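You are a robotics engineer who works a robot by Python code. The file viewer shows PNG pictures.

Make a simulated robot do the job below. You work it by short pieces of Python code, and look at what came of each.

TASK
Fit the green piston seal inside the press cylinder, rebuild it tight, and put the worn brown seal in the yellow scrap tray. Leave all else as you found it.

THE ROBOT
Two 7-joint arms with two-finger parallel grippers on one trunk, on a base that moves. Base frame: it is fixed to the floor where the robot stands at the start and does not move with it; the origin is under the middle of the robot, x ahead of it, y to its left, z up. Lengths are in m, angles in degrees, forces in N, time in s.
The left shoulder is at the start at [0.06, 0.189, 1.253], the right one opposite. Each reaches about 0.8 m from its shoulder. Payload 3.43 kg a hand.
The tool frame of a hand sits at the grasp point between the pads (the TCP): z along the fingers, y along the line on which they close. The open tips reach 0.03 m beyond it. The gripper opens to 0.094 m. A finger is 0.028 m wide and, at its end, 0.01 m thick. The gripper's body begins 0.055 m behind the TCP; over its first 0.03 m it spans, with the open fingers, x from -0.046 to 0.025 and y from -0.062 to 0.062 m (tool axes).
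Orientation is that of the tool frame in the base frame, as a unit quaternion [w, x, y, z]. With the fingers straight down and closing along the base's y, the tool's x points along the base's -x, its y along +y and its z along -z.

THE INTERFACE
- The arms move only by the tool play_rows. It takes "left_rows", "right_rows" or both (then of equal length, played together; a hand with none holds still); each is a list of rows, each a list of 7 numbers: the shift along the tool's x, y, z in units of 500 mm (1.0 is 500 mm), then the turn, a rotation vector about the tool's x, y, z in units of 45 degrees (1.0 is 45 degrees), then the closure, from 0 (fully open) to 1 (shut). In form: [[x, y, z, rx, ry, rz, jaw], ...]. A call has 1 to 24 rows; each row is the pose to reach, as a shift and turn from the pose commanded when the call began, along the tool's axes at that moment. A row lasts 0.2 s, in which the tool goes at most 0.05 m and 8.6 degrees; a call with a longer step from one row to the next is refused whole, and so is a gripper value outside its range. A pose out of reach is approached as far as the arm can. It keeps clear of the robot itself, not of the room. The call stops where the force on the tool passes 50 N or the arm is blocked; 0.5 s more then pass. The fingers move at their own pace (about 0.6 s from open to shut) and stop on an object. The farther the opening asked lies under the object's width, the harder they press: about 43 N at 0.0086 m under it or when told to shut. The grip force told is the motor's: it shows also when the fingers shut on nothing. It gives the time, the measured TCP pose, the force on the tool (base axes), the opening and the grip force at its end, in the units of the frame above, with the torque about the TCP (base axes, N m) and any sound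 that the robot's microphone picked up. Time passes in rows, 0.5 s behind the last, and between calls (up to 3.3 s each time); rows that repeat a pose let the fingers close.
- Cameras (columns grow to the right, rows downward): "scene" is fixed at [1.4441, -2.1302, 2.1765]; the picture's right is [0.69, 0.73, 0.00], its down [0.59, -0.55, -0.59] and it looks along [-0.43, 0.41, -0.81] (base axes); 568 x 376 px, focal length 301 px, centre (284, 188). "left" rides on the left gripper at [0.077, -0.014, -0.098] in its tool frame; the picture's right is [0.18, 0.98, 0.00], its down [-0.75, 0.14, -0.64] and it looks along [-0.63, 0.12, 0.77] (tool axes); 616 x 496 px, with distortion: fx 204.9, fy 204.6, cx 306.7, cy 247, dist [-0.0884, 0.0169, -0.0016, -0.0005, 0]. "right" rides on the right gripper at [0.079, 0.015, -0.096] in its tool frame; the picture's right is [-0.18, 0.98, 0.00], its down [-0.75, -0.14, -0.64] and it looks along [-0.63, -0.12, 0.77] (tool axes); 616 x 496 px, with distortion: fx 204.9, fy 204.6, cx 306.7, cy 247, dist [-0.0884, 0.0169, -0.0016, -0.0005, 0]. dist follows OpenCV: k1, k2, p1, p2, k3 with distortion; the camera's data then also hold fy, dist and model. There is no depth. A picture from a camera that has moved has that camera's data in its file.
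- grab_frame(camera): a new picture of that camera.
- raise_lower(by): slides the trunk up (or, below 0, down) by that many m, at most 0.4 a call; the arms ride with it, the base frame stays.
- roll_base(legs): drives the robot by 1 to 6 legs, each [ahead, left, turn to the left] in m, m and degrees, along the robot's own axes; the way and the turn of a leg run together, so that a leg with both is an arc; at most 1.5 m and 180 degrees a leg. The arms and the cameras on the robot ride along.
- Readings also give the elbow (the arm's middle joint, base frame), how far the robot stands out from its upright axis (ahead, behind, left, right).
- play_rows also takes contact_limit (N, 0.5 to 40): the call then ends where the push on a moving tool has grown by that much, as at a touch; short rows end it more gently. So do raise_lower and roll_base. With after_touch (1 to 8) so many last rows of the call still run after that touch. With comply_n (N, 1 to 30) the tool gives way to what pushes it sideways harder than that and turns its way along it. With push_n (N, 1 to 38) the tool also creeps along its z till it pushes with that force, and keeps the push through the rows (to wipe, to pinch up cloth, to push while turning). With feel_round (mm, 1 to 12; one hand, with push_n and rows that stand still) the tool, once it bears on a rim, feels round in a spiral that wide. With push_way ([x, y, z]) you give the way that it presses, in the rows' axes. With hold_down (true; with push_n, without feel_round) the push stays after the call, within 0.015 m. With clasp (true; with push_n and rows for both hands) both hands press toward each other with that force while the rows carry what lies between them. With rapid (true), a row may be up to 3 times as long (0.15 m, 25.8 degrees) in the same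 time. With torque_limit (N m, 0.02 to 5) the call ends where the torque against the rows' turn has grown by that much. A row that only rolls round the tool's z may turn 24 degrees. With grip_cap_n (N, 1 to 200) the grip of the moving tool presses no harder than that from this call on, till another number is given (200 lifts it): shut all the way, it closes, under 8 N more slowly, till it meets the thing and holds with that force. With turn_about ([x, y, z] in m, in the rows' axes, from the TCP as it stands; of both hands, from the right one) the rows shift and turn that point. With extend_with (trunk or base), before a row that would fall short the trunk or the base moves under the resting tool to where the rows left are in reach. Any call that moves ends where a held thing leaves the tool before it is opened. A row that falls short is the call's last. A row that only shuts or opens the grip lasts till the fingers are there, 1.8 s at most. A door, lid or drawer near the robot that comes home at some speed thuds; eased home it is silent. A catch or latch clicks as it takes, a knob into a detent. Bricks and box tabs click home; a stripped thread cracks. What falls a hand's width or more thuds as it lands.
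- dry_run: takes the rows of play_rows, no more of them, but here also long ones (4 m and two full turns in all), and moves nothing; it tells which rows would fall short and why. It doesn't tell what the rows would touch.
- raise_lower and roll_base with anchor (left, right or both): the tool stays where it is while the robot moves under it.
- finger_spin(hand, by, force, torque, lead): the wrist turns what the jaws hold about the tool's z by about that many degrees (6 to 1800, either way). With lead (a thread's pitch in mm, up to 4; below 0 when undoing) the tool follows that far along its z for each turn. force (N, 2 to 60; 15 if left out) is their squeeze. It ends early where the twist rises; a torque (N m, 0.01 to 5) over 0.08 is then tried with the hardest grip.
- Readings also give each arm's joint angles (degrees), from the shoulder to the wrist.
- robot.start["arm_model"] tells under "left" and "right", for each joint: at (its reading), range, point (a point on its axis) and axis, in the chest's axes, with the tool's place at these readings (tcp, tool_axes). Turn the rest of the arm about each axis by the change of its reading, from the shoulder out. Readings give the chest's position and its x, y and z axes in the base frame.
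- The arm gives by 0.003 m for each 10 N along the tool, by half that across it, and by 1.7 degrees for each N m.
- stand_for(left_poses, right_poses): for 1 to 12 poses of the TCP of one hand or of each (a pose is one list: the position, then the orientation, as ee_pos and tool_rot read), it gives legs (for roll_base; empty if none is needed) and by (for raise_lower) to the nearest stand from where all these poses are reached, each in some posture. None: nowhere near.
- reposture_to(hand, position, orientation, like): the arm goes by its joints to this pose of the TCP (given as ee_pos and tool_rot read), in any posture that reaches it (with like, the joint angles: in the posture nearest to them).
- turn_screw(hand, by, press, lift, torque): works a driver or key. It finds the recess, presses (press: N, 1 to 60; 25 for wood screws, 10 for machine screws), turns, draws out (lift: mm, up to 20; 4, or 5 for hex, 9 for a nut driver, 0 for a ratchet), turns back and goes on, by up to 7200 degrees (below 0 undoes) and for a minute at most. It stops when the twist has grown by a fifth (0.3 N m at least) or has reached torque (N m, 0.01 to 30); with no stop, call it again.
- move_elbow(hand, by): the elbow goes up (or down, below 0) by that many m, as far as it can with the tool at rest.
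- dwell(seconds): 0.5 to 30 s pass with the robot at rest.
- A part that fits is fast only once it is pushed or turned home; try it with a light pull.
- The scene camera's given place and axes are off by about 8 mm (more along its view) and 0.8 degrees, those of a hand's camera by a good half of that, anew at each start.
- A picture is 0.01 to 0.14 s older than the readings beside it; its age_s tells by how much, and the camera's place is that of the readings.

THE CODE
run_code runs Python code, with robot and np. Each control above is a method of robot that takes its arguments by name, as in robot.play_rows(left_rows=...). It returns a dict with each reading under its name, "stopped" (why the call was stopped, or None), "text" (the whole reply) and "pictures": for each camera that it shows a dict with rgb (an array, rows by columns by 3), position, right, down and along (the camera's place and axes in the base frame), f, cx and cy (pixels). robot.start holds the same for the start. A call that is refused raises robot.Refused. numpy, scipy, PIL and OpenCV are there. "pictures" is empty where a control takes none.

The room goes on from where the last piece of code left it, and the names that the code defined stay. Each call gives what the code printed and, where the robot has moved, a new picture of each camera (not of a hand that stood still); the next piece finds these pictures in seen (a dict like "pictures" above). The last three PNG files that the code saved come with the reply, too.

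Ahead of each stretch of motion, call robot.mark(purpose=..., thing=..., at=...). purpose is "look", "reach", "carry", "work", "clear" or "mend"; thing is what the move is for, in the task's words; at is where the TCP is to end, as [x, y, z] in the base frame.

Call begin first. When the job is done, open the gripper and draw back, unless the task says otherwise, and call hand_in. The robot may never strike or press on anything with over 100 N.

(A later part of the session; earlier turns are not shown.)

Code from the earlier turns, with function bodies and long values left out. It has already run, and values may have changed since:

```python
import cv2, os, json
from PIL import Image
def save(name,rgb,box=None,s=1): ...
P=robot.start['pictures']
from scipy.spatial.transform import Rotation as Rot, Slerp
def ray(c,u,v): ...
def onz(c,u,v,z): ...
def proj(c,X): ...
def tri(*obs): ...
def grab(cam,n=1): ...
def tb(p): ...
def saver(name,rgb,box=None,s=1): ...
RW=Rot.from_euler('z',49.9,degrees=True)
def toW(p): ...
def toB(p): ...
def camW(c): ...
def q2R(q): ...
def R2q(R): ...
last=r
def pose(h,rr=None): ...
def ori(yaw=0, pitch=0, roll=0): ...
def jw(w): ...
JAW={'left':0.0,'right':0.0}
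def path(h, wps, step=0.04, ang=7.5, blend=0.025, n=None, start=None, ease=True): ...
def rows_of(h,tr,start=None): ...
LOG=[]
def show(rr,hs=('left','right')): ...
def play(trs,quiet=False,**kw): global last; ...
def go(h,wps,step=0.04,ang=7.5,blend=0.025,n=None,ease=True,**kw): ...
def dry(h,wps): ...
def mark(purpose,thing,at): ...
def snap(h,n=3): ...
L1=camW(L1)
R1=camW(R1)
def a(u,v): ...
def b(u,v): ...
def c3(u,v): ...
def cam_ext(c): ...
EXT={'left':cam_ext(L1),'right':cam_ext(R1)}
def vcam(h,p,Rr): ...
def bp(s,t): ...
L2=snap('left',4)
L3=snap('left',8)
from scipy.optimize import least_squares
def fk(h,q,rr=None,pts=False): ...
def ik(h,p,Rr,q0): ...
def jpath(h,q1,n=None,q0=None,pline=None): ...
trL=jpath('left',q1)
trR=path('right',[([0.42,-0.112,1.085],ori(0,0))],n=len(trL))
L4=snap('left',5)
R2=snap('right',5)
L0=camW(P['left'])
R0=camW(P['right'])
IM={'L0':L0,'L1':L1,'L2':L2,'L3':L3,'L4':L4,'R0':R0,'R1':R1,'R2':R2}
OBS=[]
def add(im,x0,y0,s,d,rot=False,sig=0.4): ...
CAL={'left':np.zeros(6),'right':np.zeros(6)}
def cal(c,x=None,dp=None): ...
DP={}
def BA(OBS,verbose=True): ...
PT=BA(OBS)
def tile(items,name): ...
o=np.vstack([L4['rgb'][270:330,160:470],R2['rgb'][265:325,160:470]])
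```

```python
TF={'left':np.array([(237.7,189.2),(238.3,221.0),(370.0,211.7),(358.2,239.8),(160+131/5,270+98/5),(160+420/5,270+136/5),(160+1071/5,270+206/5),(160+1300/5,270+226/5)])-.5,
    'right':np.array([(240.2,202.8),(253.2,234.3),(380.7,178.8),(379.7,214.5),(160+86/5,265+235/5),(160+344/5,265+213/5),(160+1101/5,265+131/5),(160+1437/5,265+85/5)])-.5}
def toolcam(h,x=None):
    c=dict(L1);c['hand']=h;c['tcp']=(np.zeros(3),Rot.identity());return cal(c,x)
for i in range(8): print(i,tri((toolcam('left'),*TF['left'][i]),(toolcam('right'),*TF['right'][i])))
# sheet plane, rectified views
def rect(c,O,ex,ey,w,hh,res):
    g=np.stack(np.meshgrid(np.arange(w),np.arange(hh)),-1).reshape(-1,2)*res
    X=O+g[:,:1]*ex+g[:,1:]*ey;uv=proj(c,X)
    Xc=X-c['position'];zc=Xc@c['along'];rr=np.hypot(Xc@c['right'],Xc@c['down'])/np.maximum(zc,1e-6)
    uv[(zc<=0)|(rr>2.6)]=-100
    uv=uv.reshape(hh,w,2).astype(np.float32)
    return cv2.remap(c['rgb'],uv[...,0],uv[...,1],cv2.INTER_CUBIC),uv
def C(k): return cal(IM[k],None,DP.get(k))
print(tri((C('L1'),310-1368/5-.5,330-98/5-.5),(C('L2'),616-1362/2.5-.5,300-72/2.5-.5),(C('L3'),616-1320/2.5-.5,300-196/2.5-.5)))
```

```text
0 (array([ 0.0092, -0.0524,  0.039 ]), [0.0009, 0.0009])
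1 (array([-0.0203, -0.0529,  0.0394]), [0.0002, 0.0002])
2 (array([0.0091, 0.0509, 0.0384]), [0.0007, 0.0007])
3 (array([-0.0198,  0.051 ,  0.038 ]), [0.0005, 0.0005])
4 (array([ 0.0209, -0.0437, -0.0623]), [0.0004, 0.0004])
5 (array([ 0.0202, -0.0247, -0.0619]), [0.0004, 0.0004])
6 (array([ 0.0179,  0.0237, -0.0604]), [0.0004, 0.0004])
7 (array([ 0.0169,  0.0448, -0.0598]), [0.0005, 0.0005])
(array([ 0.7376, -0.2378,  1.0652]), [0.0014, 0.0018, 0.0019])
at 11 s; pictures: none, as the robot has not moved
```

```python
bO=PT['bBL'];bx=PT['bBR']-bO;bx/=np.linalg.norm(bx);by=np.array([0.7376,-0.2378,1.0652])-PT['bBR'];by-=bx*(by@bx);by/=np.linalg.norm(by)
def gmask(h):
    m=np.ones((496,616),np.uint8)
    if h=='left': pts=[(240,183),(243,268),(354,280),(355,238),(368,207),(385,210),(412,240),(445,290),(455,350),(500,450),(500,496),(62,496),(62,455),(125,330),(125,290),(165,240),(215,183)]
    else: pts=[(244,199),(257,235),(245,283),(395,260),(375,215),(377,173),(398,173),(435,200),(465,243),(495,260),(505,320),(616,455),(616,496),(55,496),(137,345),(150,300),(195,235),(225,199)]
    cv2.fillPoly(m,[np.array(pts)],0);return m
GM={h:gmask(h) for h in ('left','right')}
RC={}
for k in IM:
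    im,uv=rect(C(k),bO,bx,by,420,300,0.001)
    m=cv2.remap(GM[IM[k]['hand']],uv[...,0],uv[...,1],cv2.INTER_NEAREST)
    g=cv2.cvtColor(im,cv2.COLOR_RGB2GRAY).astype(np.float32)
    RC[k]=(cv2.GaussianBlur(g,(0,0),1.3),uv,m)
Image.fromarray(np.vstack([np.hstack([(RC[k][0]*RC[k][2]).astype(np.uint8)[::-1] for k in ks]) for ks in (['L0','L1','L2','L3'],['L4','R0','R1','R2'])])).save('a.png')
OB2=[]
for ref in ('L2','L3'):
  g0,uv0,m0=RC[ref]
  pts=cv2.goodFeaturesToTrack(cv2.GaussianBlur(g0,(0,0),2),40,0.05,28,mask=cv2.erode(m0,np.ones((41,41),np.uint8)),blockSize=11)[:,0].astype(int)
  for n,(x,y) in enumerate(pts):
    hw=13;sr=5
    if x<hw+sr or y<hw+sr or x>=420-hw-sr or y>=300-hw-sr: continue
    got=[]
    for k,(g,uv,m) in RC.items():
        if k==ref or m[y-hw-sr:y+hw+sr+1,x-hw-sr:x+hw+sr+1].min()==0: continue
        s=cv2.matchTemplate(g[y-hw-sr:y+hw+sr+1,x-hw-sr:x+hw+sr+1],g0[y-hw:y+hw+1,x-hw:x+hw+1],cv2.TM_CCOEFF_NORMED)
        j,i=np.unravel_index(s.argmax(),s.shape)
        if s.max()<0.88 or min(i,j)==0 or max(i,j)==2*sr: continue
        dx=0.5*(s[j,i-1]-s[j,i+1])/(s[j,i-1]-2*s[j,i]+s[j,i+1]);dy=0.5*(s[j-1,i]-s[j+1,i])/(s[j-1,i]-2*s[j,i]+s[j+1,i])
        X=bO+bx*(x+i-sr+dx)*0.001+by*(y+j-sr+dy)*0.001
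        got.append((k,f'_{ref}{n}',tuple(proj(C(k),X)[0]),0.3))
    if len(got)>=2: OB2+=got+[(ref,f'_{ref}{n}',tuple(proj(C(ref),bO+bx*x*0.001+by*y*0.001)[0]),0.3)]
from collections import Counter
print(Counter(o[0] for o in OB2))
from scipy.sparse import lil_matrix
TP=np.array([0.014,-0.014,0.0471,0.03,0.02,0.044,0.024,-0.061])
def tpts(t): return np.array([[t[0],-t[2],t[3]],[t[1],-t[2],t[3]],[t[0],t[2],t[3]],[t[1],t[2],t[3]],[t[4],-t[5],t[7]],[t[4],-t[6],t[7]],[t[4],t[6],t[7]],[t[4],t[5],t[7]]])
def BA(OBS,verbose=True,loose=True):
    global TP
    cnt=Counter(o[1] for o in OBS);names=sorted(n for n in cnt if cnt[n]>=2)
    O=[o for o in OBS if o[1] in names];ims=sorted({o[0] for o in O})
    X0=np.array([tri(*[(C(o[0]),)+tuple(o[2]) for o in O if o[1]==n])[0] for n in names])
    idx={im:(np.array([names.index(o[1]) for o in O if o[0]==im]),np.array([o[2] for o in O if o[0]==im]),np.array([o[3] for o in O if o[0]==im])) for im in ims}
    k=20+6*len(ims)
    def f(x):
        X=x[k:].reshape(-1,3);res=[]
        for i,im in enumerate(ims):
            c=IM[im];cc=cal(c,x[0:6] if c['hand']=='left' else x[6:12],x[20+6*i:26+6*i])
            res.append(((proj(cc,X[idx[im][0]])-idx[im][1])/idx[im][2][:,None]).ravel())
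            sp=0.0005 if im[1:]!='0' else 0.001
            res.append(x[20+6*i:26+6*i]/np.array([sp]*3+[0.0014]*3))
        res.append(x[:12]/np.array(([0.004]*3+[0.008]*3)*2))
        t=x[12:20]
        for h,o in (('left',0),('right',6)): res.append(((proj(toolcam(h,x[o:o+6]),tpts(t))-TF[h])/np.array([.5]*4+[.3]*4)[:,None]).ravel())
        res.append(np.array([(t[2]-0.0471)/0.0015,(t[3]-0.03)/0.002,(t[0]+t[1])/0.004]))
        return np.concatenate(res)
    s=least_squares(f,np.r_[CAL['left'],CAL['right'],TP,np.zeros(6*len(ims)),X0.ravel()],x_scale=0.001,loss='soft_l1',f_scale=2,max_nfev=25)
    CAL['left']=s.x[:6];CAL['right']=s.x[6:12];TP=s.x[12:20]
    for i,im in enumerate(ims): DP[im]=s.x[20+6*i:26+6*i]
    cov=np.sqrt(np.diag(np.linalg.inv(s.jac.T@s.jac)))
    X=s.x[k:].reshape(-1,3);PT=dict(zip(names,X))
    if verbose:
        for h,o in (('left',0),('right',6)): print(h,(s.x[o:o+3]*1000).round(1),np.degrees(s.x[o+3:o+6]).round(2),'+-',(cov[o:o+3]*1000).round(1),np.degrees(cov[o+3:o+6]).round(2),(proj(toolcam(h),tpts(TP))-TF[h]).round(1).ravel())
        print('TP',TP)
        for i,im in enumerate(ims):
            e=proj(C(im),X[idx[im][0]])-idx[im][1]
            print(im,len(e),'rms',np.sqrt((e**2).mean()).round(2),'dp',(DP[im][:3]*1000).round(1),np.degrees(DP[im][3:]).round(2),[names[j] for j,ee in zip(idx[im][0],e) if np.linalg.norm(ee)>1.2])
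        for n in names:
            if not n.startswith('_'): print(n,PT[n])
    return PT
PT=BA(OBS+OB2)
```

```text
Counter({'L2': 54, 'L3': 46, 'L4': 35, 'L1': 31, 'R0': 15, 'L0': 8, 'R2': 5})
left [ 2.9  2.3 -5.6] [-0.02 -0.   -0.09] +- [0.7 0.3 0.6] [0.06 0.08 0.07] [ 0.3 -0.2  0.4  0.4  0.2 -0.1 -0.2 -0.1 -0.   0.  -0.   0.   0.   0.  -0.  -0.1]
right [-8.7 -3.5 -1.4] [0.21 0.01 0.01] +- [0.7 0.3 0.6] [0.07 0.1  0.08] [-0.2  0.6  0.1 -0.3  0.3  0.   0.1 -0.1  0.   0.  -0.   0.  -0.1 -0.1  0.   0. ]
TP [ 0.0136 -0.0135  0.0482  0.03    0.0238  0.0402  0.022  -0.0638]
L0 13 rms 0.15 dp [ 0.6  0.2 -0.4] [-0.   -0.01  0.04] []
L1 45 rms 0.13 dp [-0.  -0.1  0. ] [ 0.04 -0.04 -0.03] []
L2 60 rms 0.1 dp [ 0.  -0.2  1.3] [-0.12  0.05 -0.06] []
L3 46 rms 0.05 dp [ 0.1  0.3 -0.5] [ 0.05 -0.01  0.04] []
L4 39 rms 0.1 dp [-0.4 -0.  -0.2] [-0.   -0.01 -0.01] []
R0 17 rms 0.06 dp [-0.1  0.2 -0.6] [0.01 0.04 0.02] []
R1 9 rms 0.17 dp [ 0.3 -0.3  0.3] [-0.02 -0.03 -0.01] []
R2 17 rms 0.15 dp [-0.2  0.3 -0.3] [ 0.02  0.   -0.02] []
bBL [0.5843 0.1804 0.8041]
bBR [ 0.5906 -0.2403  0.8044]
blue [ 0.3928 -0.0977  0.8493]
green [0.64   0.3164 0.8076]
h1 [ 0.5364 -0.0056  0.8124]
h2 [0.5358 0.0306 0.8138]
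h3 [0.5359 0.0663 0.8123]
nBL [ 0.4769 -0.0852  0.9712]
nBR [ 0.4769 -0.1454  0.9713]
nFL [ 0.4162 -0.0855  0.9712]
nFR [ 0.416  -0.1451  0.9727]
red [ 0.393  -0.1334  0.8595]
sBL [ 0.4921 -0.0649  0.8073]
sFL [ 0.3772 -0.0653  0.8076]
sFR [ 0.3768 -0.1676  0.807 ]
yel [ 0.4177 -0.1156  0.9755]
at 11 s; pictures: a.png
```

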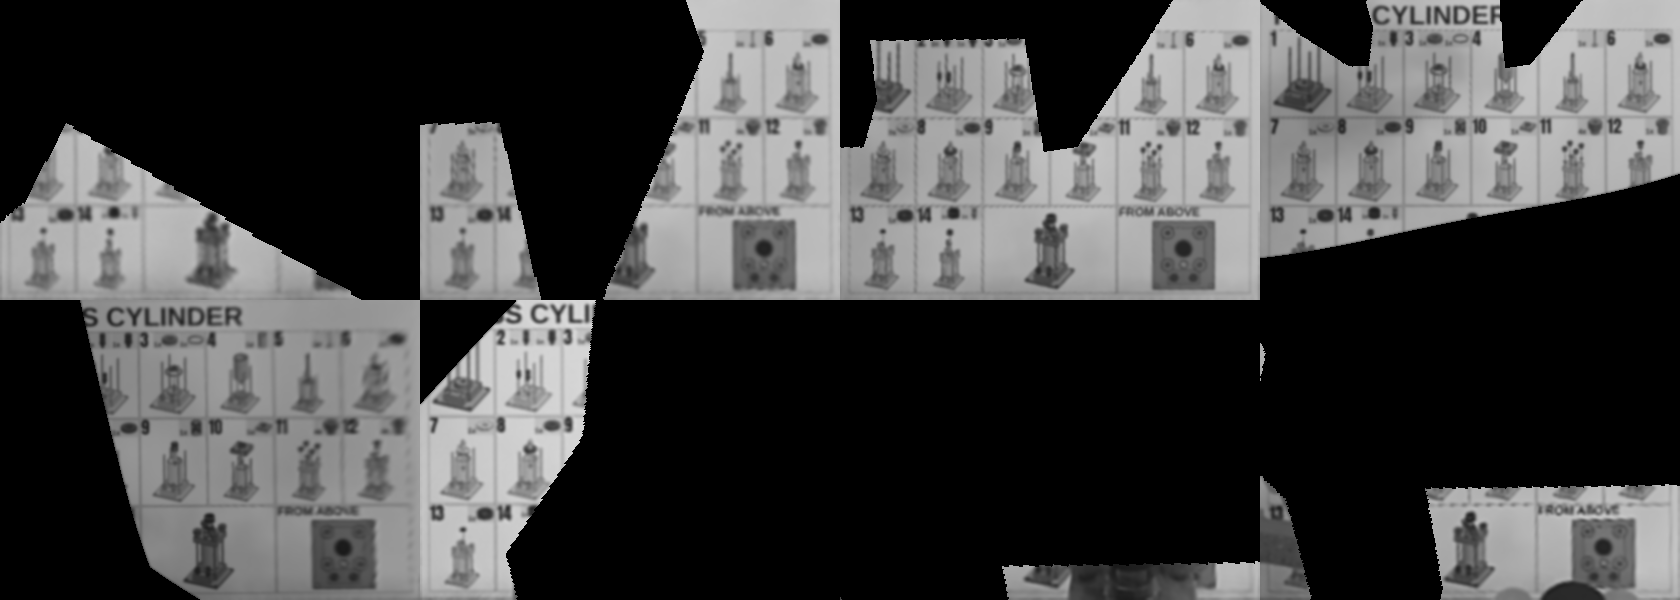

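```python
AX=np.array([0.4465,-0.1153])
def ortho(c,O,ex,ey,xr,yr,res=0.00015,gain=1.0,grid=0.01,name=None,circles=(),gamma=1.0):
    O=np.array(O,float);ex=np.array(ex,float);ey=np.array(ey,float)
    w=int((xr[1]-xr[0])/res);hh=int((yr[1]-yr[0])/res)
    im,_=rect(c,O+ex*xr[0]+ey*yr[1],ex,-ey,w,hh,res)
    im=np.ascontiguousarray((255*np.clip(im/255.*gain,0,1)**gamma).astype(np.uint8))
    ov=im.copy()
    for x in np.arange(np.ceil(xr[0]/grid),np.floor(xr[1]/grid)+1)*grid:
        i=int(round((x-xr[0])/res));cv2.line(ov,(i,0),(i,hh),(0,255,255),1)
    for y in np.arange(np.ceil(yr[0]/grid),np.floor(yr[1]/grid)+1)*grid:
        j=int(round((yr[1]-y)/res));cv2.line(ov,(0,j),(w,j),(0,255,255),1)
    im=cv2.addWeighted(im,0.75,ov,0.25,0)
    for x in np.arange(np.ceil(xr[0]/grid),np.floor(xr[1]/grid)+1)*grid: cv2.putText(im,'%d'%round(x*1000),(int((x-xr[0])/res)+2,12),0,0.4,(255,0,0),1)
    for y in np.arange(np.ceil(yr[0]/grid),np.floor(yr[1]/grid)+1)*grid: cv2.putText(im,'%d'%round(y*1000),(2,int((yr[1]-y)/res)-2),0,0.4,(255,0,0),1)
    for x,y,rad in circles: cv2.circle(im,(int(round((x-xr[0])/res*16)),int(round((yr[1]-y)/res*16))),int(rad/res*16),(255,0,255),1,cv2.LINE_AA,4)
    if name: Image.fromarray(im).save(name)
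    return im
def side(c,y=AX[1],xr=(-0.06,0.06),zr=(0.91,1.07),x0=AX[0],**k): return ortho(c,[x0,y,0],[1,0,0],[0,0,1],xr,zr,**k)
def top(c,z,ctr=AX,r=0.05,**k): return ortho(c,[ctr[0],ctr[1],z],[0,-1,0],[1,0,0],(-r,r),(-r,r),**k)
side(C('L4'),name='a.png',gain=1.4)
side(C('L4'),y=-0.0853,zr=(0.8,1.0),xr=(-0.07,0.07),res=0.0002,name='b.png',gain=1.4)
top(C('R2'),0.9715,name='c.png',res=0.00012,circles=[(sx*.03,sy*.03,.012) for sx in (1,-1) for sy in (1,-1)]);
```

```text
at 11 s; pictures: a.png, b.png, c.png
```

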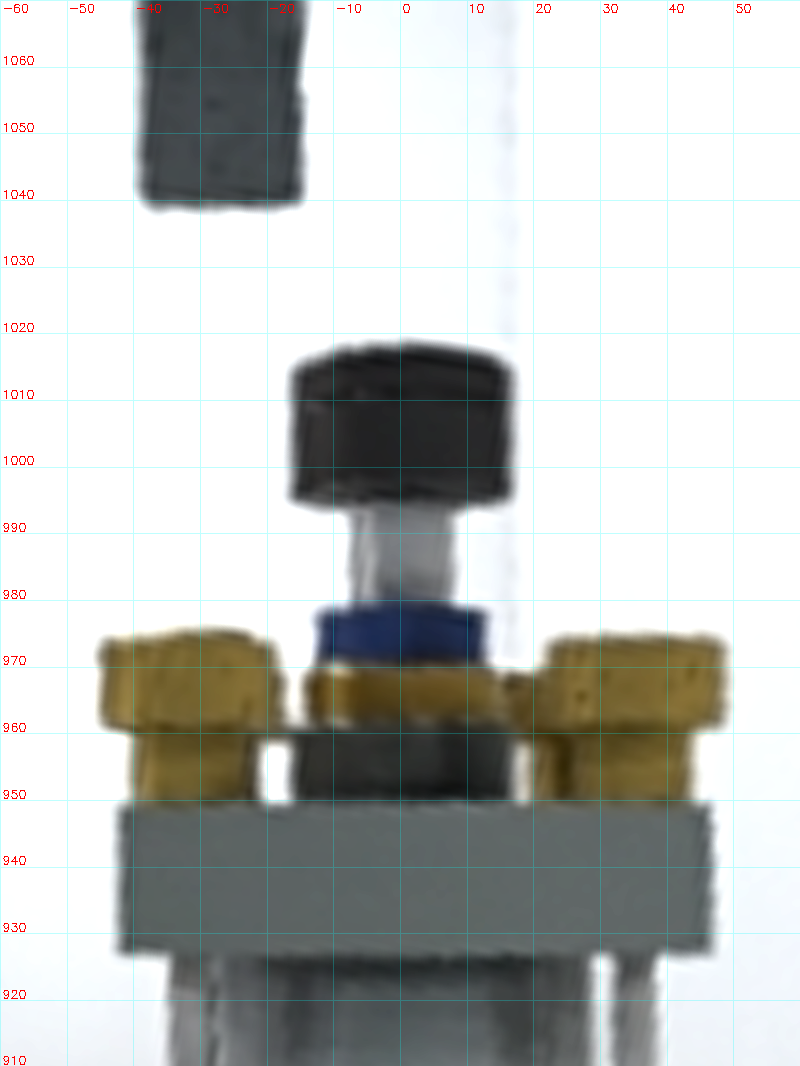

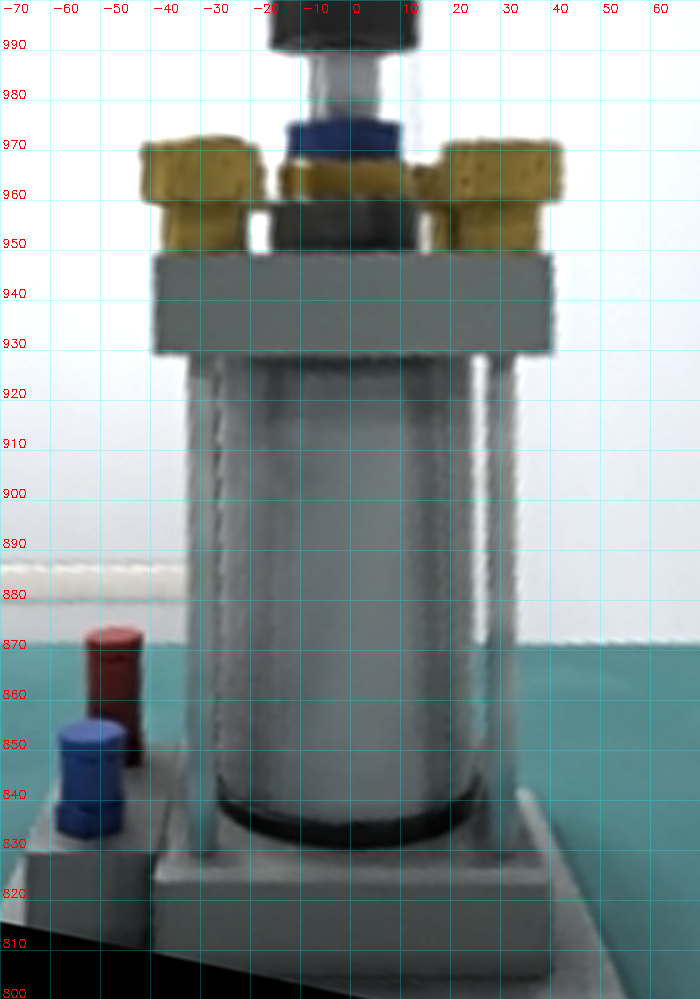

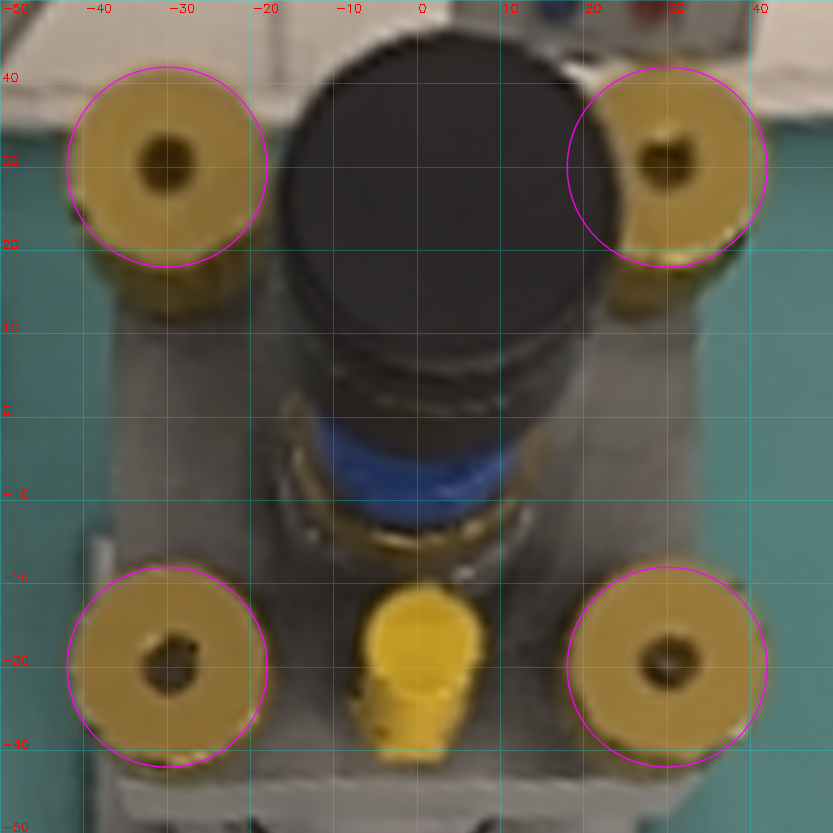

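```python
CMD={h:pose(h) for h in ('left','right')}
def blendcmd(h,pred,k):
    p,Rr=pose(h)
    CMD[h]=(pred[0]+k*(p-pred[0]),Rot.from_rotvec(k*(Rr*pred[1].inv()).as_rotvec())*pred[1])
def play(trs,quiet=False,k=0.3,**kw):
    global last
    N=max(len(t) for t in trs.values())
    trs={h:t+[t[-1]]*(N-len(t)) for h,t in trs.items()}
    nk=int(np.ceil(N/24));sz=int(np.ceil(N/nk))
    for i in range(0,N,sz):
        args={h+'_rows':rows_of(h,t[i:i+sz],CMD[h]) for h,t in trs.items()}
        last=robot.play_rows(**args,**kw)
        for h,t in trs.items():
            e=t[min(i+sz,N)-1];JAW[h]=e[2];CMD[h]=(np.array(e[0]),e[1])
        if last['stopped']: break
    for h in trs:
        pm,Rm=pose(h);err=pm-CMD[h][0];ea=np.degrees((Rm*CMD[h][1].inv()).as_rotvec())
        LOG.append((h,last['time_s'],CMD[h],pose(h)))
        if not quiet: print(h,'err mm',(err*1000).round(1),'deg',ea.round(2))
        special=last['stopped'] or any(x in kw for x in ('push_n','comply_n')) or np.linalg.norm(err)>0.006
        blendcmd(h,CMD[h],1.0 if special else k)
    if not quiet: show(last,tuple(trs))
    return last
def pth(h,wps,**k): return path(h,wps,start=CMD[h],**k)
def go(h,wps,step=0.04,ang=7.5,blend=0.025,n=None,ease=True,hold=0,**kw):
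    t=path(h,wps,step,ang,blend,n,start=CMD[h],ease=ease)
    return play({h:t+[t[-1]]*hold},**kw)
def grip(h,j,**kw): return play({h:[(CMD[h][0],CMD[h][1],j)]},**kw)
def F(h): return RW.inv().apply(last[h+'_wrist_force'])
def shot(h,n=3):
    c=snap(h,n);return cal(c)
def P3(xy,z): return np.array([xy[0],xy[1],z])
V=ori(0,0)
mark('reach','knob of the press cylinder',P3(AX,1.026))
go('right',[(P3(AX,1.07),V,jw(0.06)),(P3(AX,1.026),V,jw(0.048))],step=0.025,blend=0.015)
l=shot('left');rr=shot('right')
side(l,name='a.png',gain=1.4)
top(rr,1.0145,name='b.png',res=0.00012,circles=[(0,0,.016)]);
```

```text
right err mm [1.1 1.4 1.3] deg [-0.06  0.41 -0.1 ]
t 13.1 stopped: None
right p [ 0.4476 -0.1139  1.0273] z [-0.0071 -0.0011 -1.    ] y [ 0.0018  1.     -0.0011] F [ 0.3 -0.2 -0.1] T [0.02 0.01 0.  ] w 0.0482 gf 0.0 q [-10.9, 33.9, 17.7, 99.9, -0.3, 28.6, 11.1]
  >> right joints allow a turn about the tool's z of: [160.0, -180.0]
at 13 s; pictures: scene, right, a.png, b.png
```

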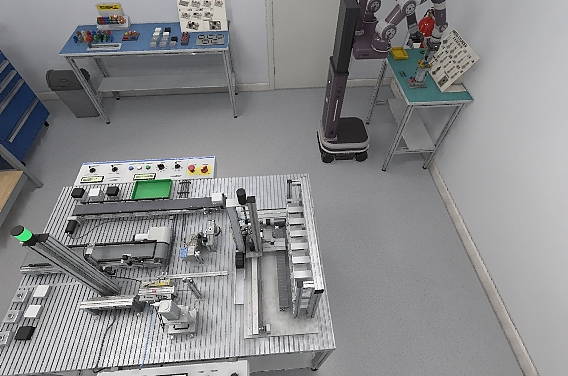

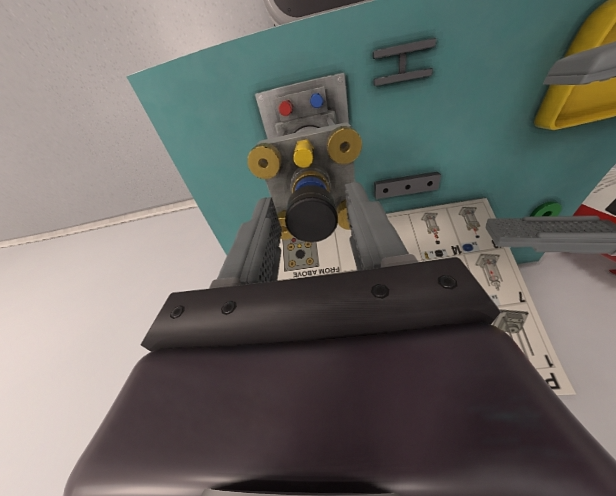

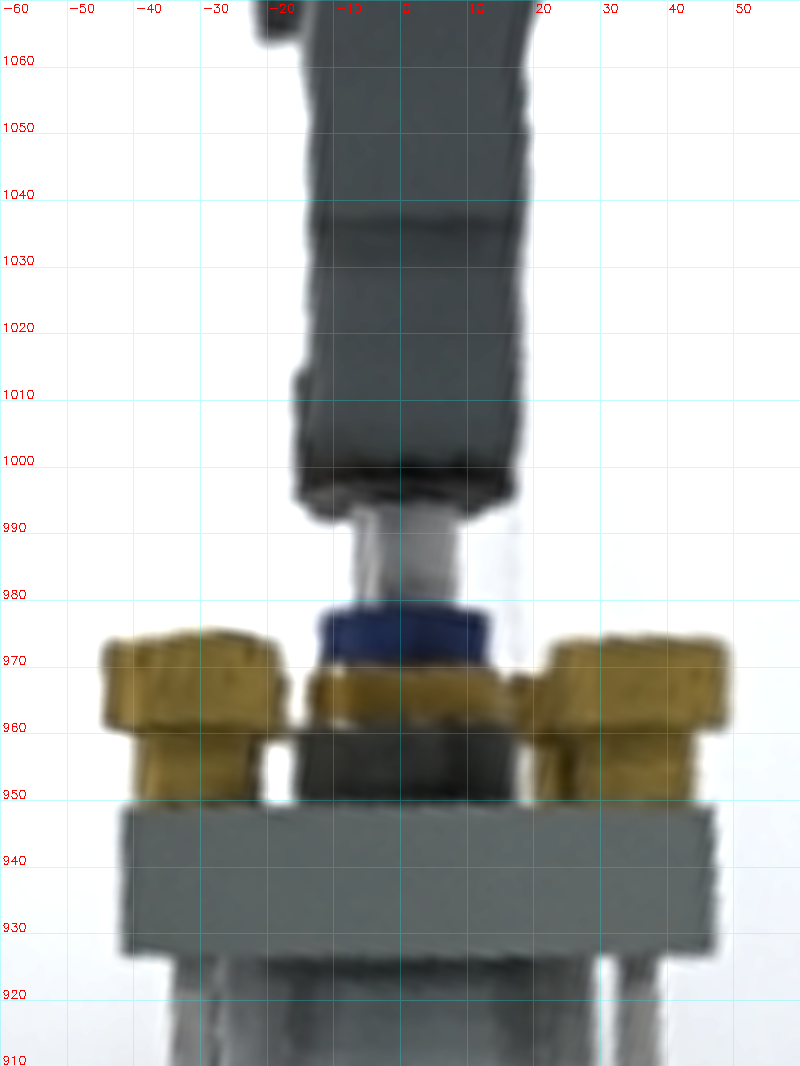

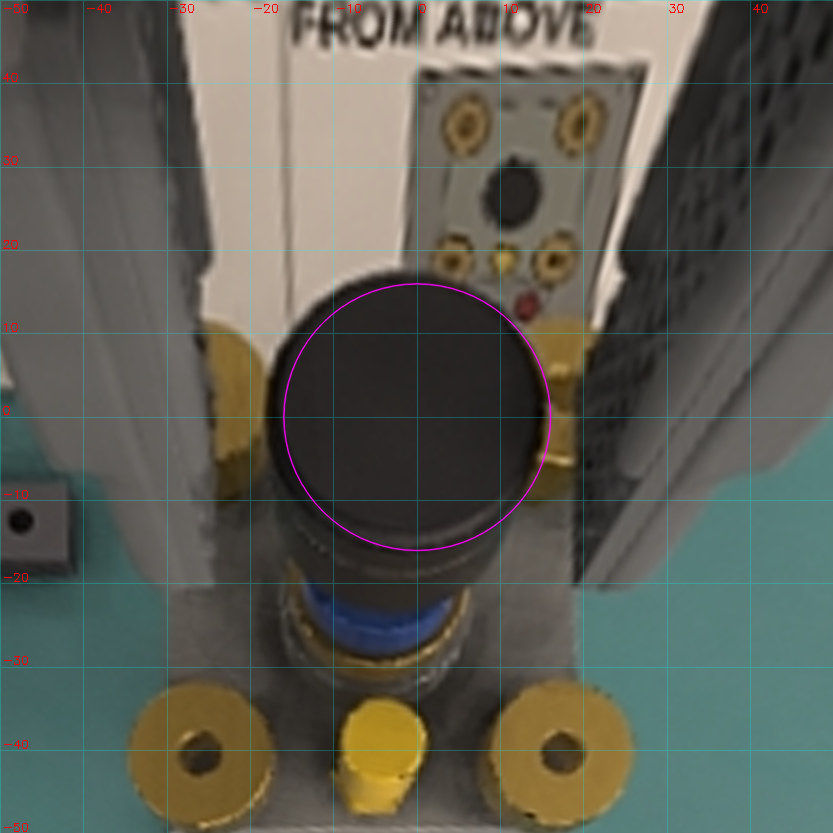

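```python
KN0=CMD['right']
mark('work','knob of the press cylinder',P3(AX,1.05))
grip('right',jw(0.02))
go('right',[(CMD['right'][0]+[0,0,0.025],None)],step=0.005,contact_limit=12)
l=shot('left')
side(l,name='a.png',gain=1.4);
```

```text
right err mm [0.4 0.8 0.9] deg [-0.19 -0.03 -0.07]
t 13.7 stopped: None
right p [ 0.4472 -0.1141  1.0273] z [-0.0017 -0.0036 -1.    ] y [ 0.0018  1.     -0.0036] F [-0.1 -0.7  0. ] T [-0.04 -0.    0.03] w 0.033 gf 43.2 q [-10.9, 33.7, 17.8, 100.2, -0.4, 28.2, 11.3]
  >> right joints allow a turn about the tool's z of: [160.0, -180.0]
right err mm [-0.1 -1.   1.8] deg [-0.18 -0.12 -0.05]
t 15.2 stopped: None
right p [ 0.4468 -0.1157  1.0535] z [ 0.0001 -0.0045 -1.    ] y [ 0.0018  1.     -0.0045] F [-1.3  0.5  0. ] T [0.04 0.02 0.03] w 0.033 gf 43.0 q [-10.8, 30.5, 16.6, 101.3, -0.4, 31.5, 11.1]
  >> right joints allow a turn about the tool's z of: [160.0, -180.0]
  >> heard: pop
at 15 s; pictures: scene, right, a.png
```

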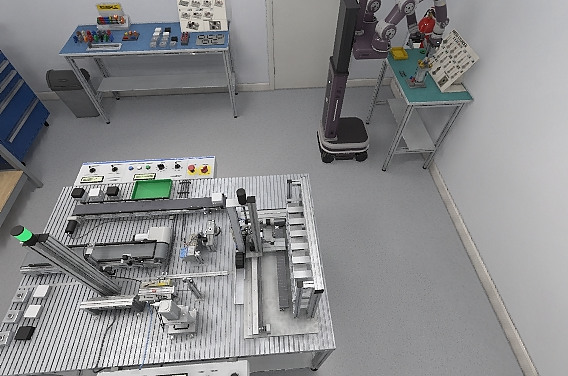

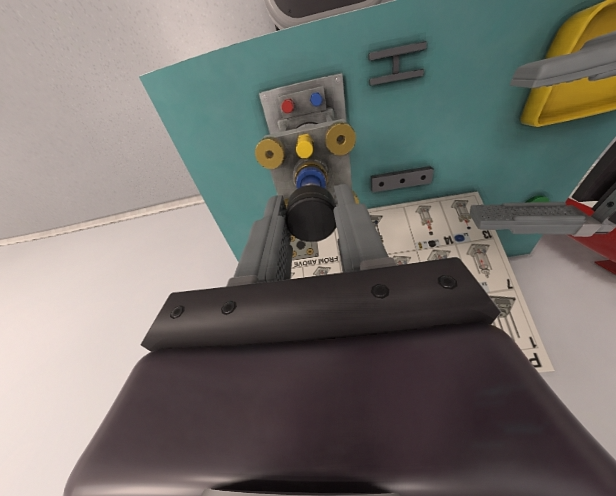

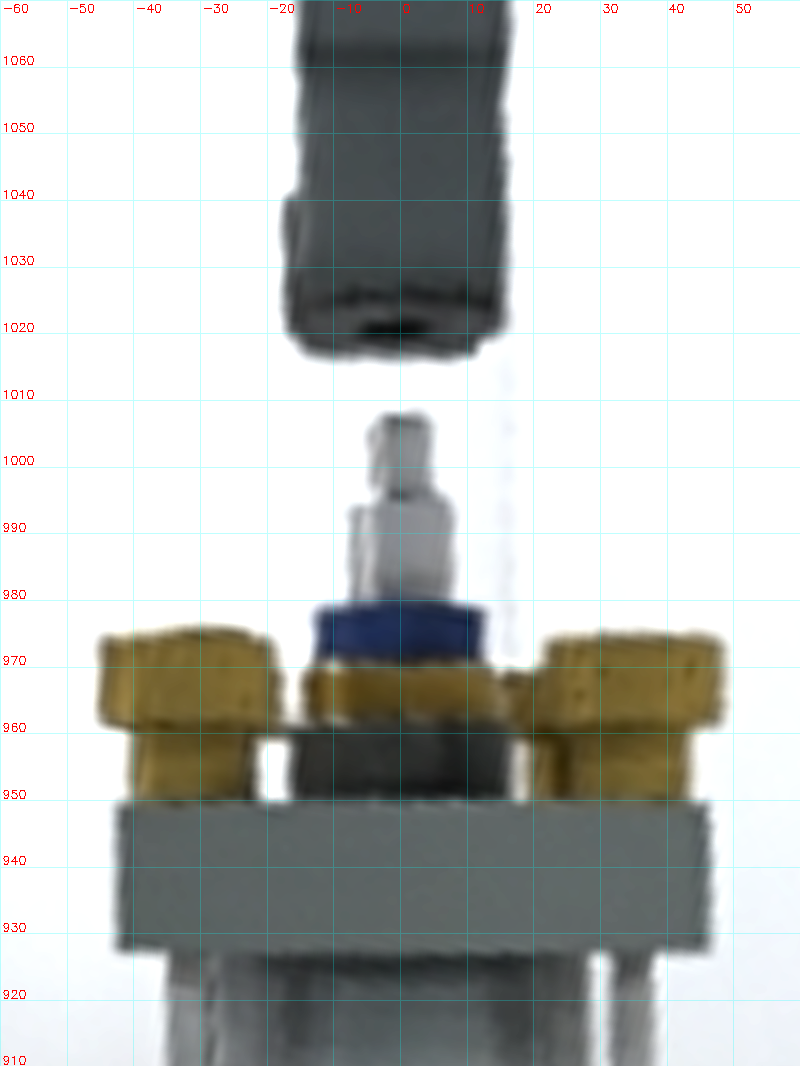

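```python
rr=shot('right')
print('table corner',onz(C('R2'),161.5,97.5,0.8),onz(rr,139,76,0.8),onz(C('R1'),196,154,0.8))
ortho(C('R2'),[0,0,0.8],[0,-1,0],[1,0,0],(-0.15,0.38),(0.28,0.65),res=0.0004,grid=0.05,name='a.png')
pl,Rl=pose('left')
ortho(C('R2'),pl+Rl.apply([-0.014,0,0]),Rl.apply([0,0,1]),Rl.apply([0,-1,0]),(-0.08,0.04),(0.035,0.085),res=0.0001,name='b.png');
```

```text
table corner [ 0.315  -0.3307  0.8   ] [ 0.3153 -0.3349  0.8   ] [ 0.3114 -0.3306  0.8   ]
at 15 s; pictures: a.png, b.png
```

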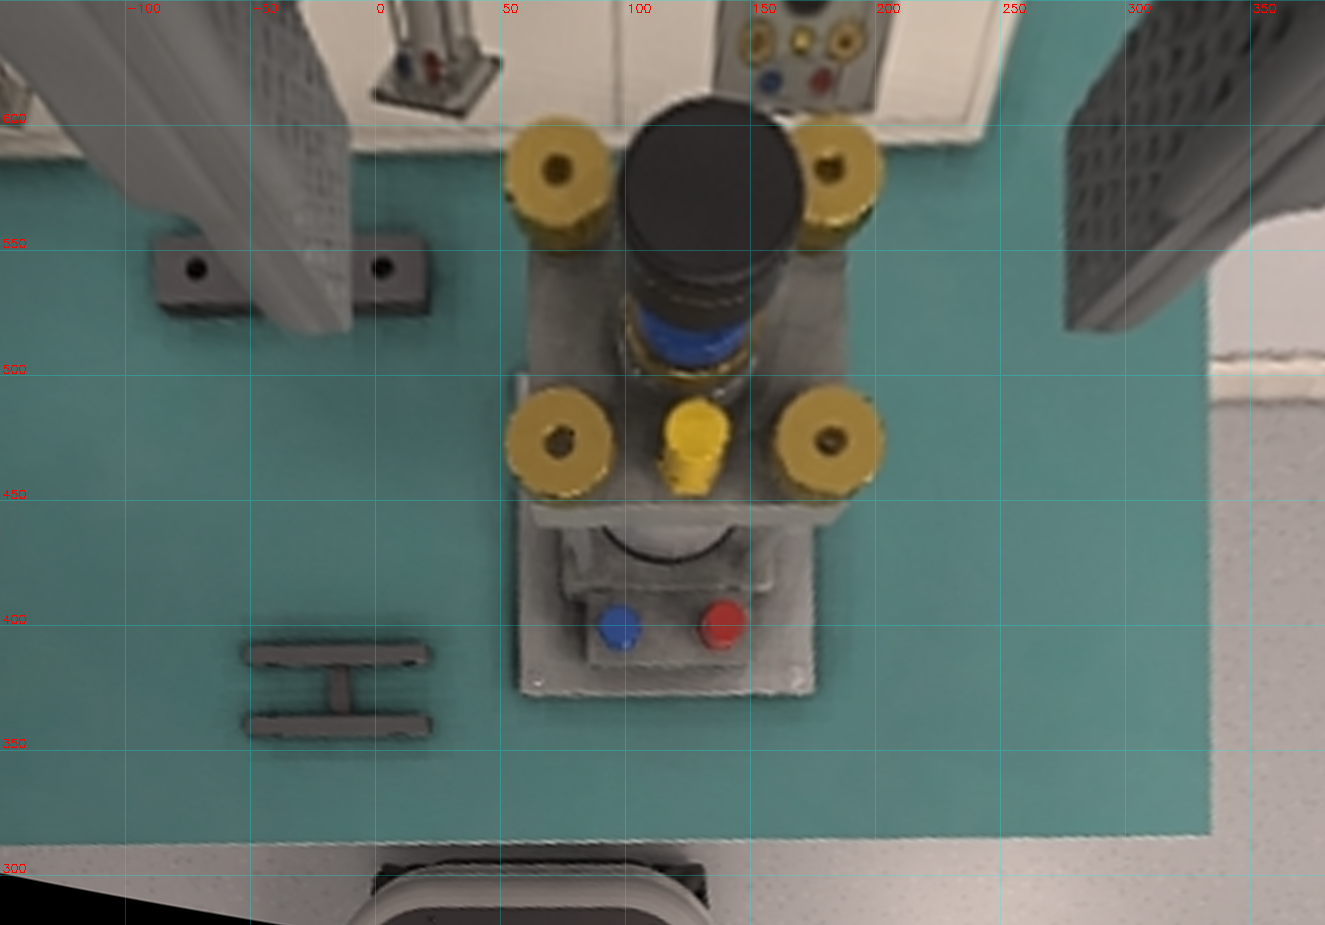

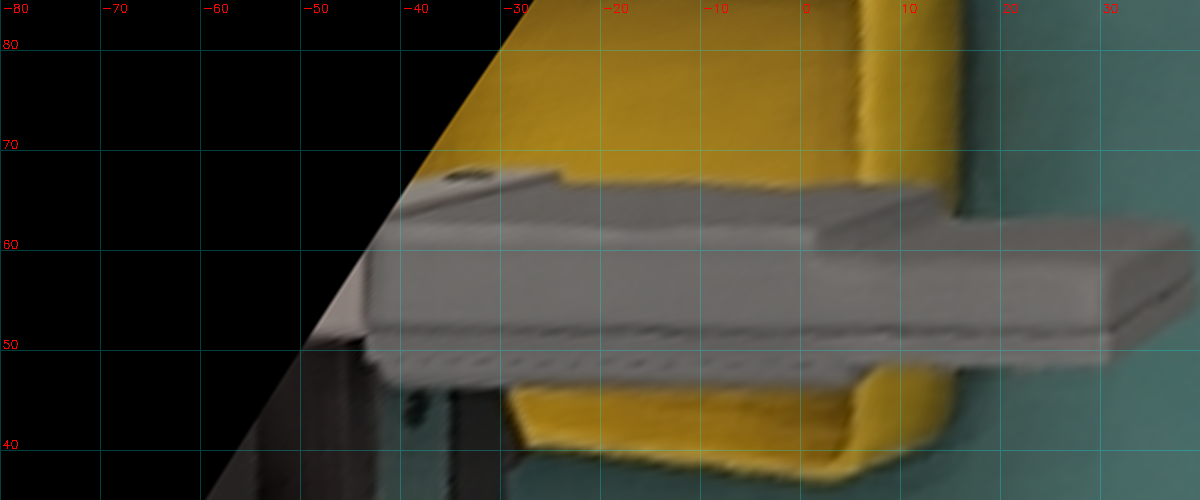

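```python
PK={'knob':np.array([0.352,-0.295])}
mark('carry','knob of the press cylinder',P3(PK['knob'],0.833))
p=CMD['right'][0]
go('right',[([0.42,-0.19,1.055],V),(P3(PK['knob'],0.92),V),(P3(PK['knob'],0.842),V)],blend=0.05)
go('right',[(P3(PK['knob'],0.828),V)],step=0.003,ease=False,contact_limit=4)
```

```text
right err mm [-1.   0.5  0.1] deg [0. 0. 0.]
t 18.2 stopped: None
right p [ 0.351  -0.2945  0.8421] z [ 0.  0. -1.] y [-0.  1.  0.] F [0.8 0.  0.3] T [-0.01 -0.01 -0.01] w 0.033 gf 42.9 q [19.9, 53.1, 34.1, 95.5, -1.1, -2.8, -18.9]
  >> right joints allow a turn about the tool's z of: [190.0, -310.0]
right err mm [ 0.6 -0.6  1.6] deg [0.15 0.06 0.  ]
t 19.9 stopped: stopped in row 5 (right hand): the force on the tool changed by as much as was asked; the commanded pose now lies on the row's line, as far along as the tool got
right p [ 0.3526 -0.2956  0.8296] z [-0.001   0.0027 -1.    ] y [-0.      1.      0.0027] F [ 0.8  0.5 -0.8] T [-0.01  0.02  0.01] w 0.033 gf 42.6 q [20.0, 55.2, 34.1, 93.6, -1.4, -3.0, -18.7]
  >> right joints allow a turn about the tool's z of: [350.0, -310.0]
  >> stopped in row 5 (right hand): the force on the tool changed by as much as was asked; the commanded pose now lies on the row's line, as far along as the tool got
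at 20 s; pictures: scene, right
```

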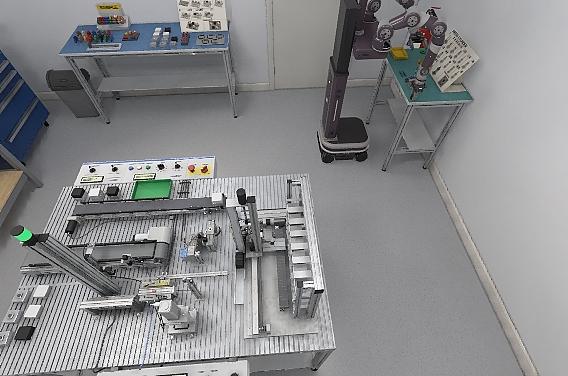

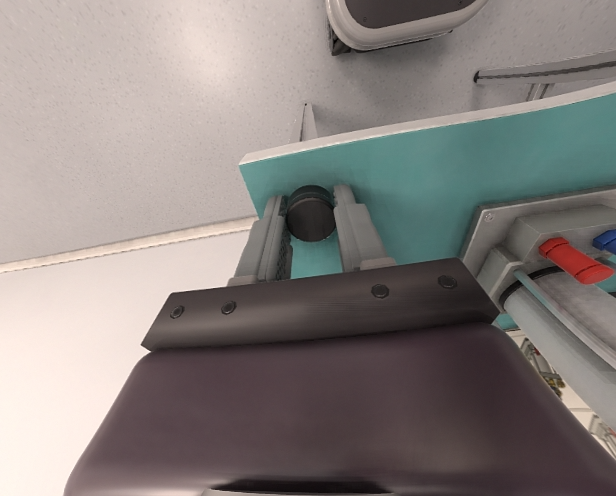

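```python
PKP={'knob':CMD['right']}
NUT={'BR':AX+[0.0302,-0.030],'BL':AX+[0.0302,0.030],'FL':AX+[-0.0302,0.030],'FR':AX+[-0.0302,-0.030]}
mark('clear','knob of the press cylinder',P3(PK['knob'],0.88))
grip('right',jw(0.046),quiet=True)
mark('reach','far right nut of the press cylinder',P3(NUT['BR'],0.9925))
go('right',[(P3(PK['knob'],0.89),V),([0.42,-0.24,1.02],ori(-55),jw(0.036)),(P3(NUT['BR'],1.02),ori(-90),jw(0.032))],blend=0.04)
rr=shot('right');l=shot('left')
top(rr,0.9715,name='a.png',res=0.00012,circles=[(sx*.03,sy*.0302,.012) for sx in (1,-1) for sy in (1,-1)]);
side(l,y=NUT['BR'][1],name='b.png',gain=1.4);
```

```text
right err mm [-0.9 -0.7  1. ] deg [-0.15  0.07  0.22]
t 24.4 stopped: None
right p [ 0.4758 -0.146   1.021 ] z [-0.0012 -0.0026 -1.    ] y [ 1.      0.0039 -0.0012] F [-0.7 -0.1  0.1] T [ 0.03  0.03 -0.04] w 0.0329 gf 0.1 q [-6.1, 37.4, 17.6, 93.6, -0.3, 31.5, 96.0]
  >> right joints allow a turn about the tool's z of: [70.0, -260.0]
at 24 s; pictures: scene, right, a.png, b.png
```

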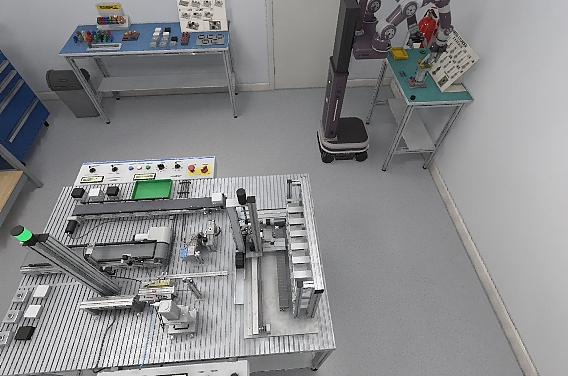

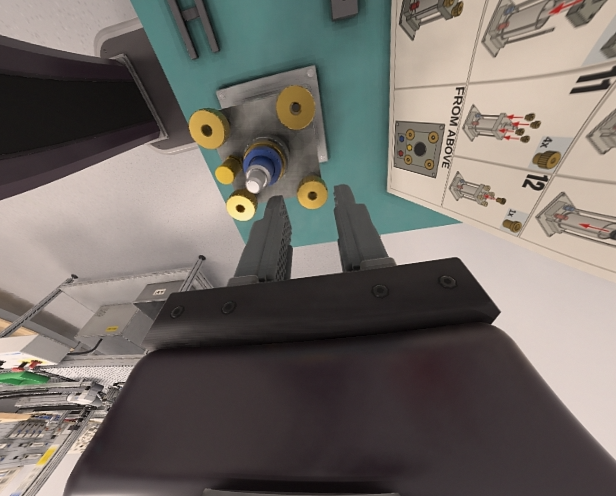

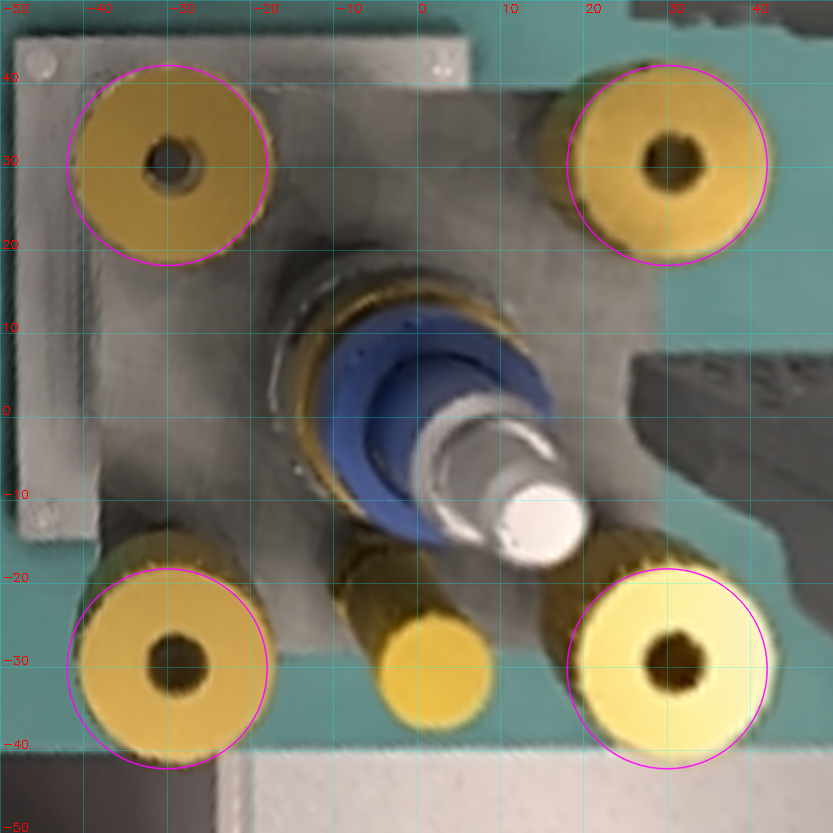

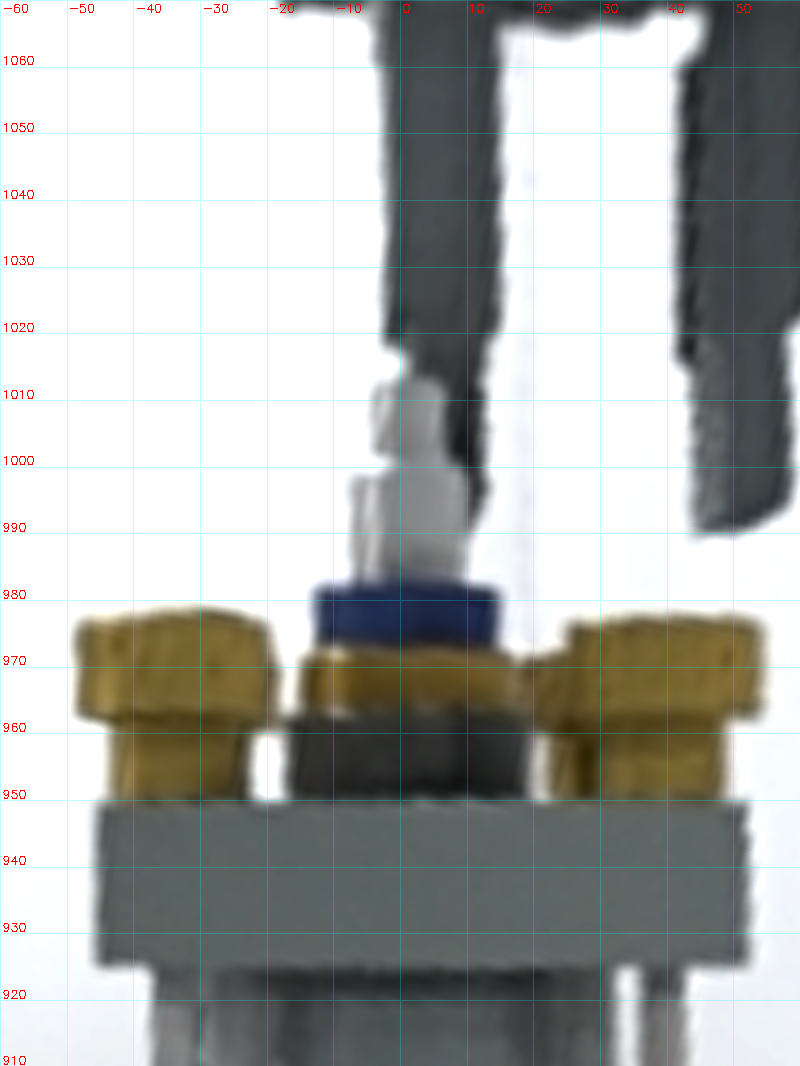

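```python
CMD['right']=(np.array([0.4756,-0.1454,CMD['right'][0][2]]),CMD['right'][1])
ZN=0.9925
go('right',[(P3(NUT['BR'],ZN),ori(-90))],step=0.012,k=0.15)
mark('work','far right nut of the press cylinder',P3(NUT['BR'],ZN))
grip('right',jw(0.012),k=0.0)
go('right',[(P3(NUT['BR'],ZN),ori(0))],ang=10,torque_limit=1.2,k=0.0)
l=shot('left');side(l,y=NUT['BR'][1],name='b.png',gain=1.4);
```

```text
right err mm [ 0.1 -0.   0.7] deg [-0.18 -0.19 -0.29]
t 25.5 stopped: None
right p [ 0.4768 -0.1453  0.9932] z [ 0.0032 -0.0031 -1.    ] y [ 1.     -0.005   0.0033] F [ 0.2 -0.7 -0.2] T [-0.01  0.02  0.02] w 0.0329 gf 0.1 q [-6.2, 40.8, 19.0, 92.0, -0.5, 27.9, 96.9]
  >> right joints allow a turn about the tool's z of: [70.0, -260.0]
right err mm [ 0.6 -0.3  0.9] deg [-0.22 -0.31 -0.1 ]
t 26.1 stopped: None
right p [ 0.4773 -0.1456  0.9935] z [ 0.0058 -0.0043 -1.    ] y [ 1.     -0.0024  0.0058] F [ 0.4  1.  -0.7] T [ 0.04 -0.08 -0.02] w 0.0229 gf 42.9 q [-6.1, 40.7, 19.0, 92.0, -0.5, 27.8, 96.8]
  >> right joints allow a turn about the tool's z of: [70.0, -260.0]
right err mm [-1.1  0.3  1.2] deg [ 0.16 -0.2   0.05]
t 28.7 stopped: None
right p [ 0.4756 -0.145   0.9937] z [ 0.0035  0.0028 -1.    ] y [-0.0009  1.      0.0028] F [-0.7 -1.9  2.8] T [ 0.19 -0.05 -0.08] w 0.0229 gf 43.1 q [-6.0, 40.3, 19.9, 91.4, 0.1, 28.1, 5.8]
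  >> right joints allow a turn about the tool's z of: [160.0, -170.0]
at 29 s; pictures: scene, right, b.png
```

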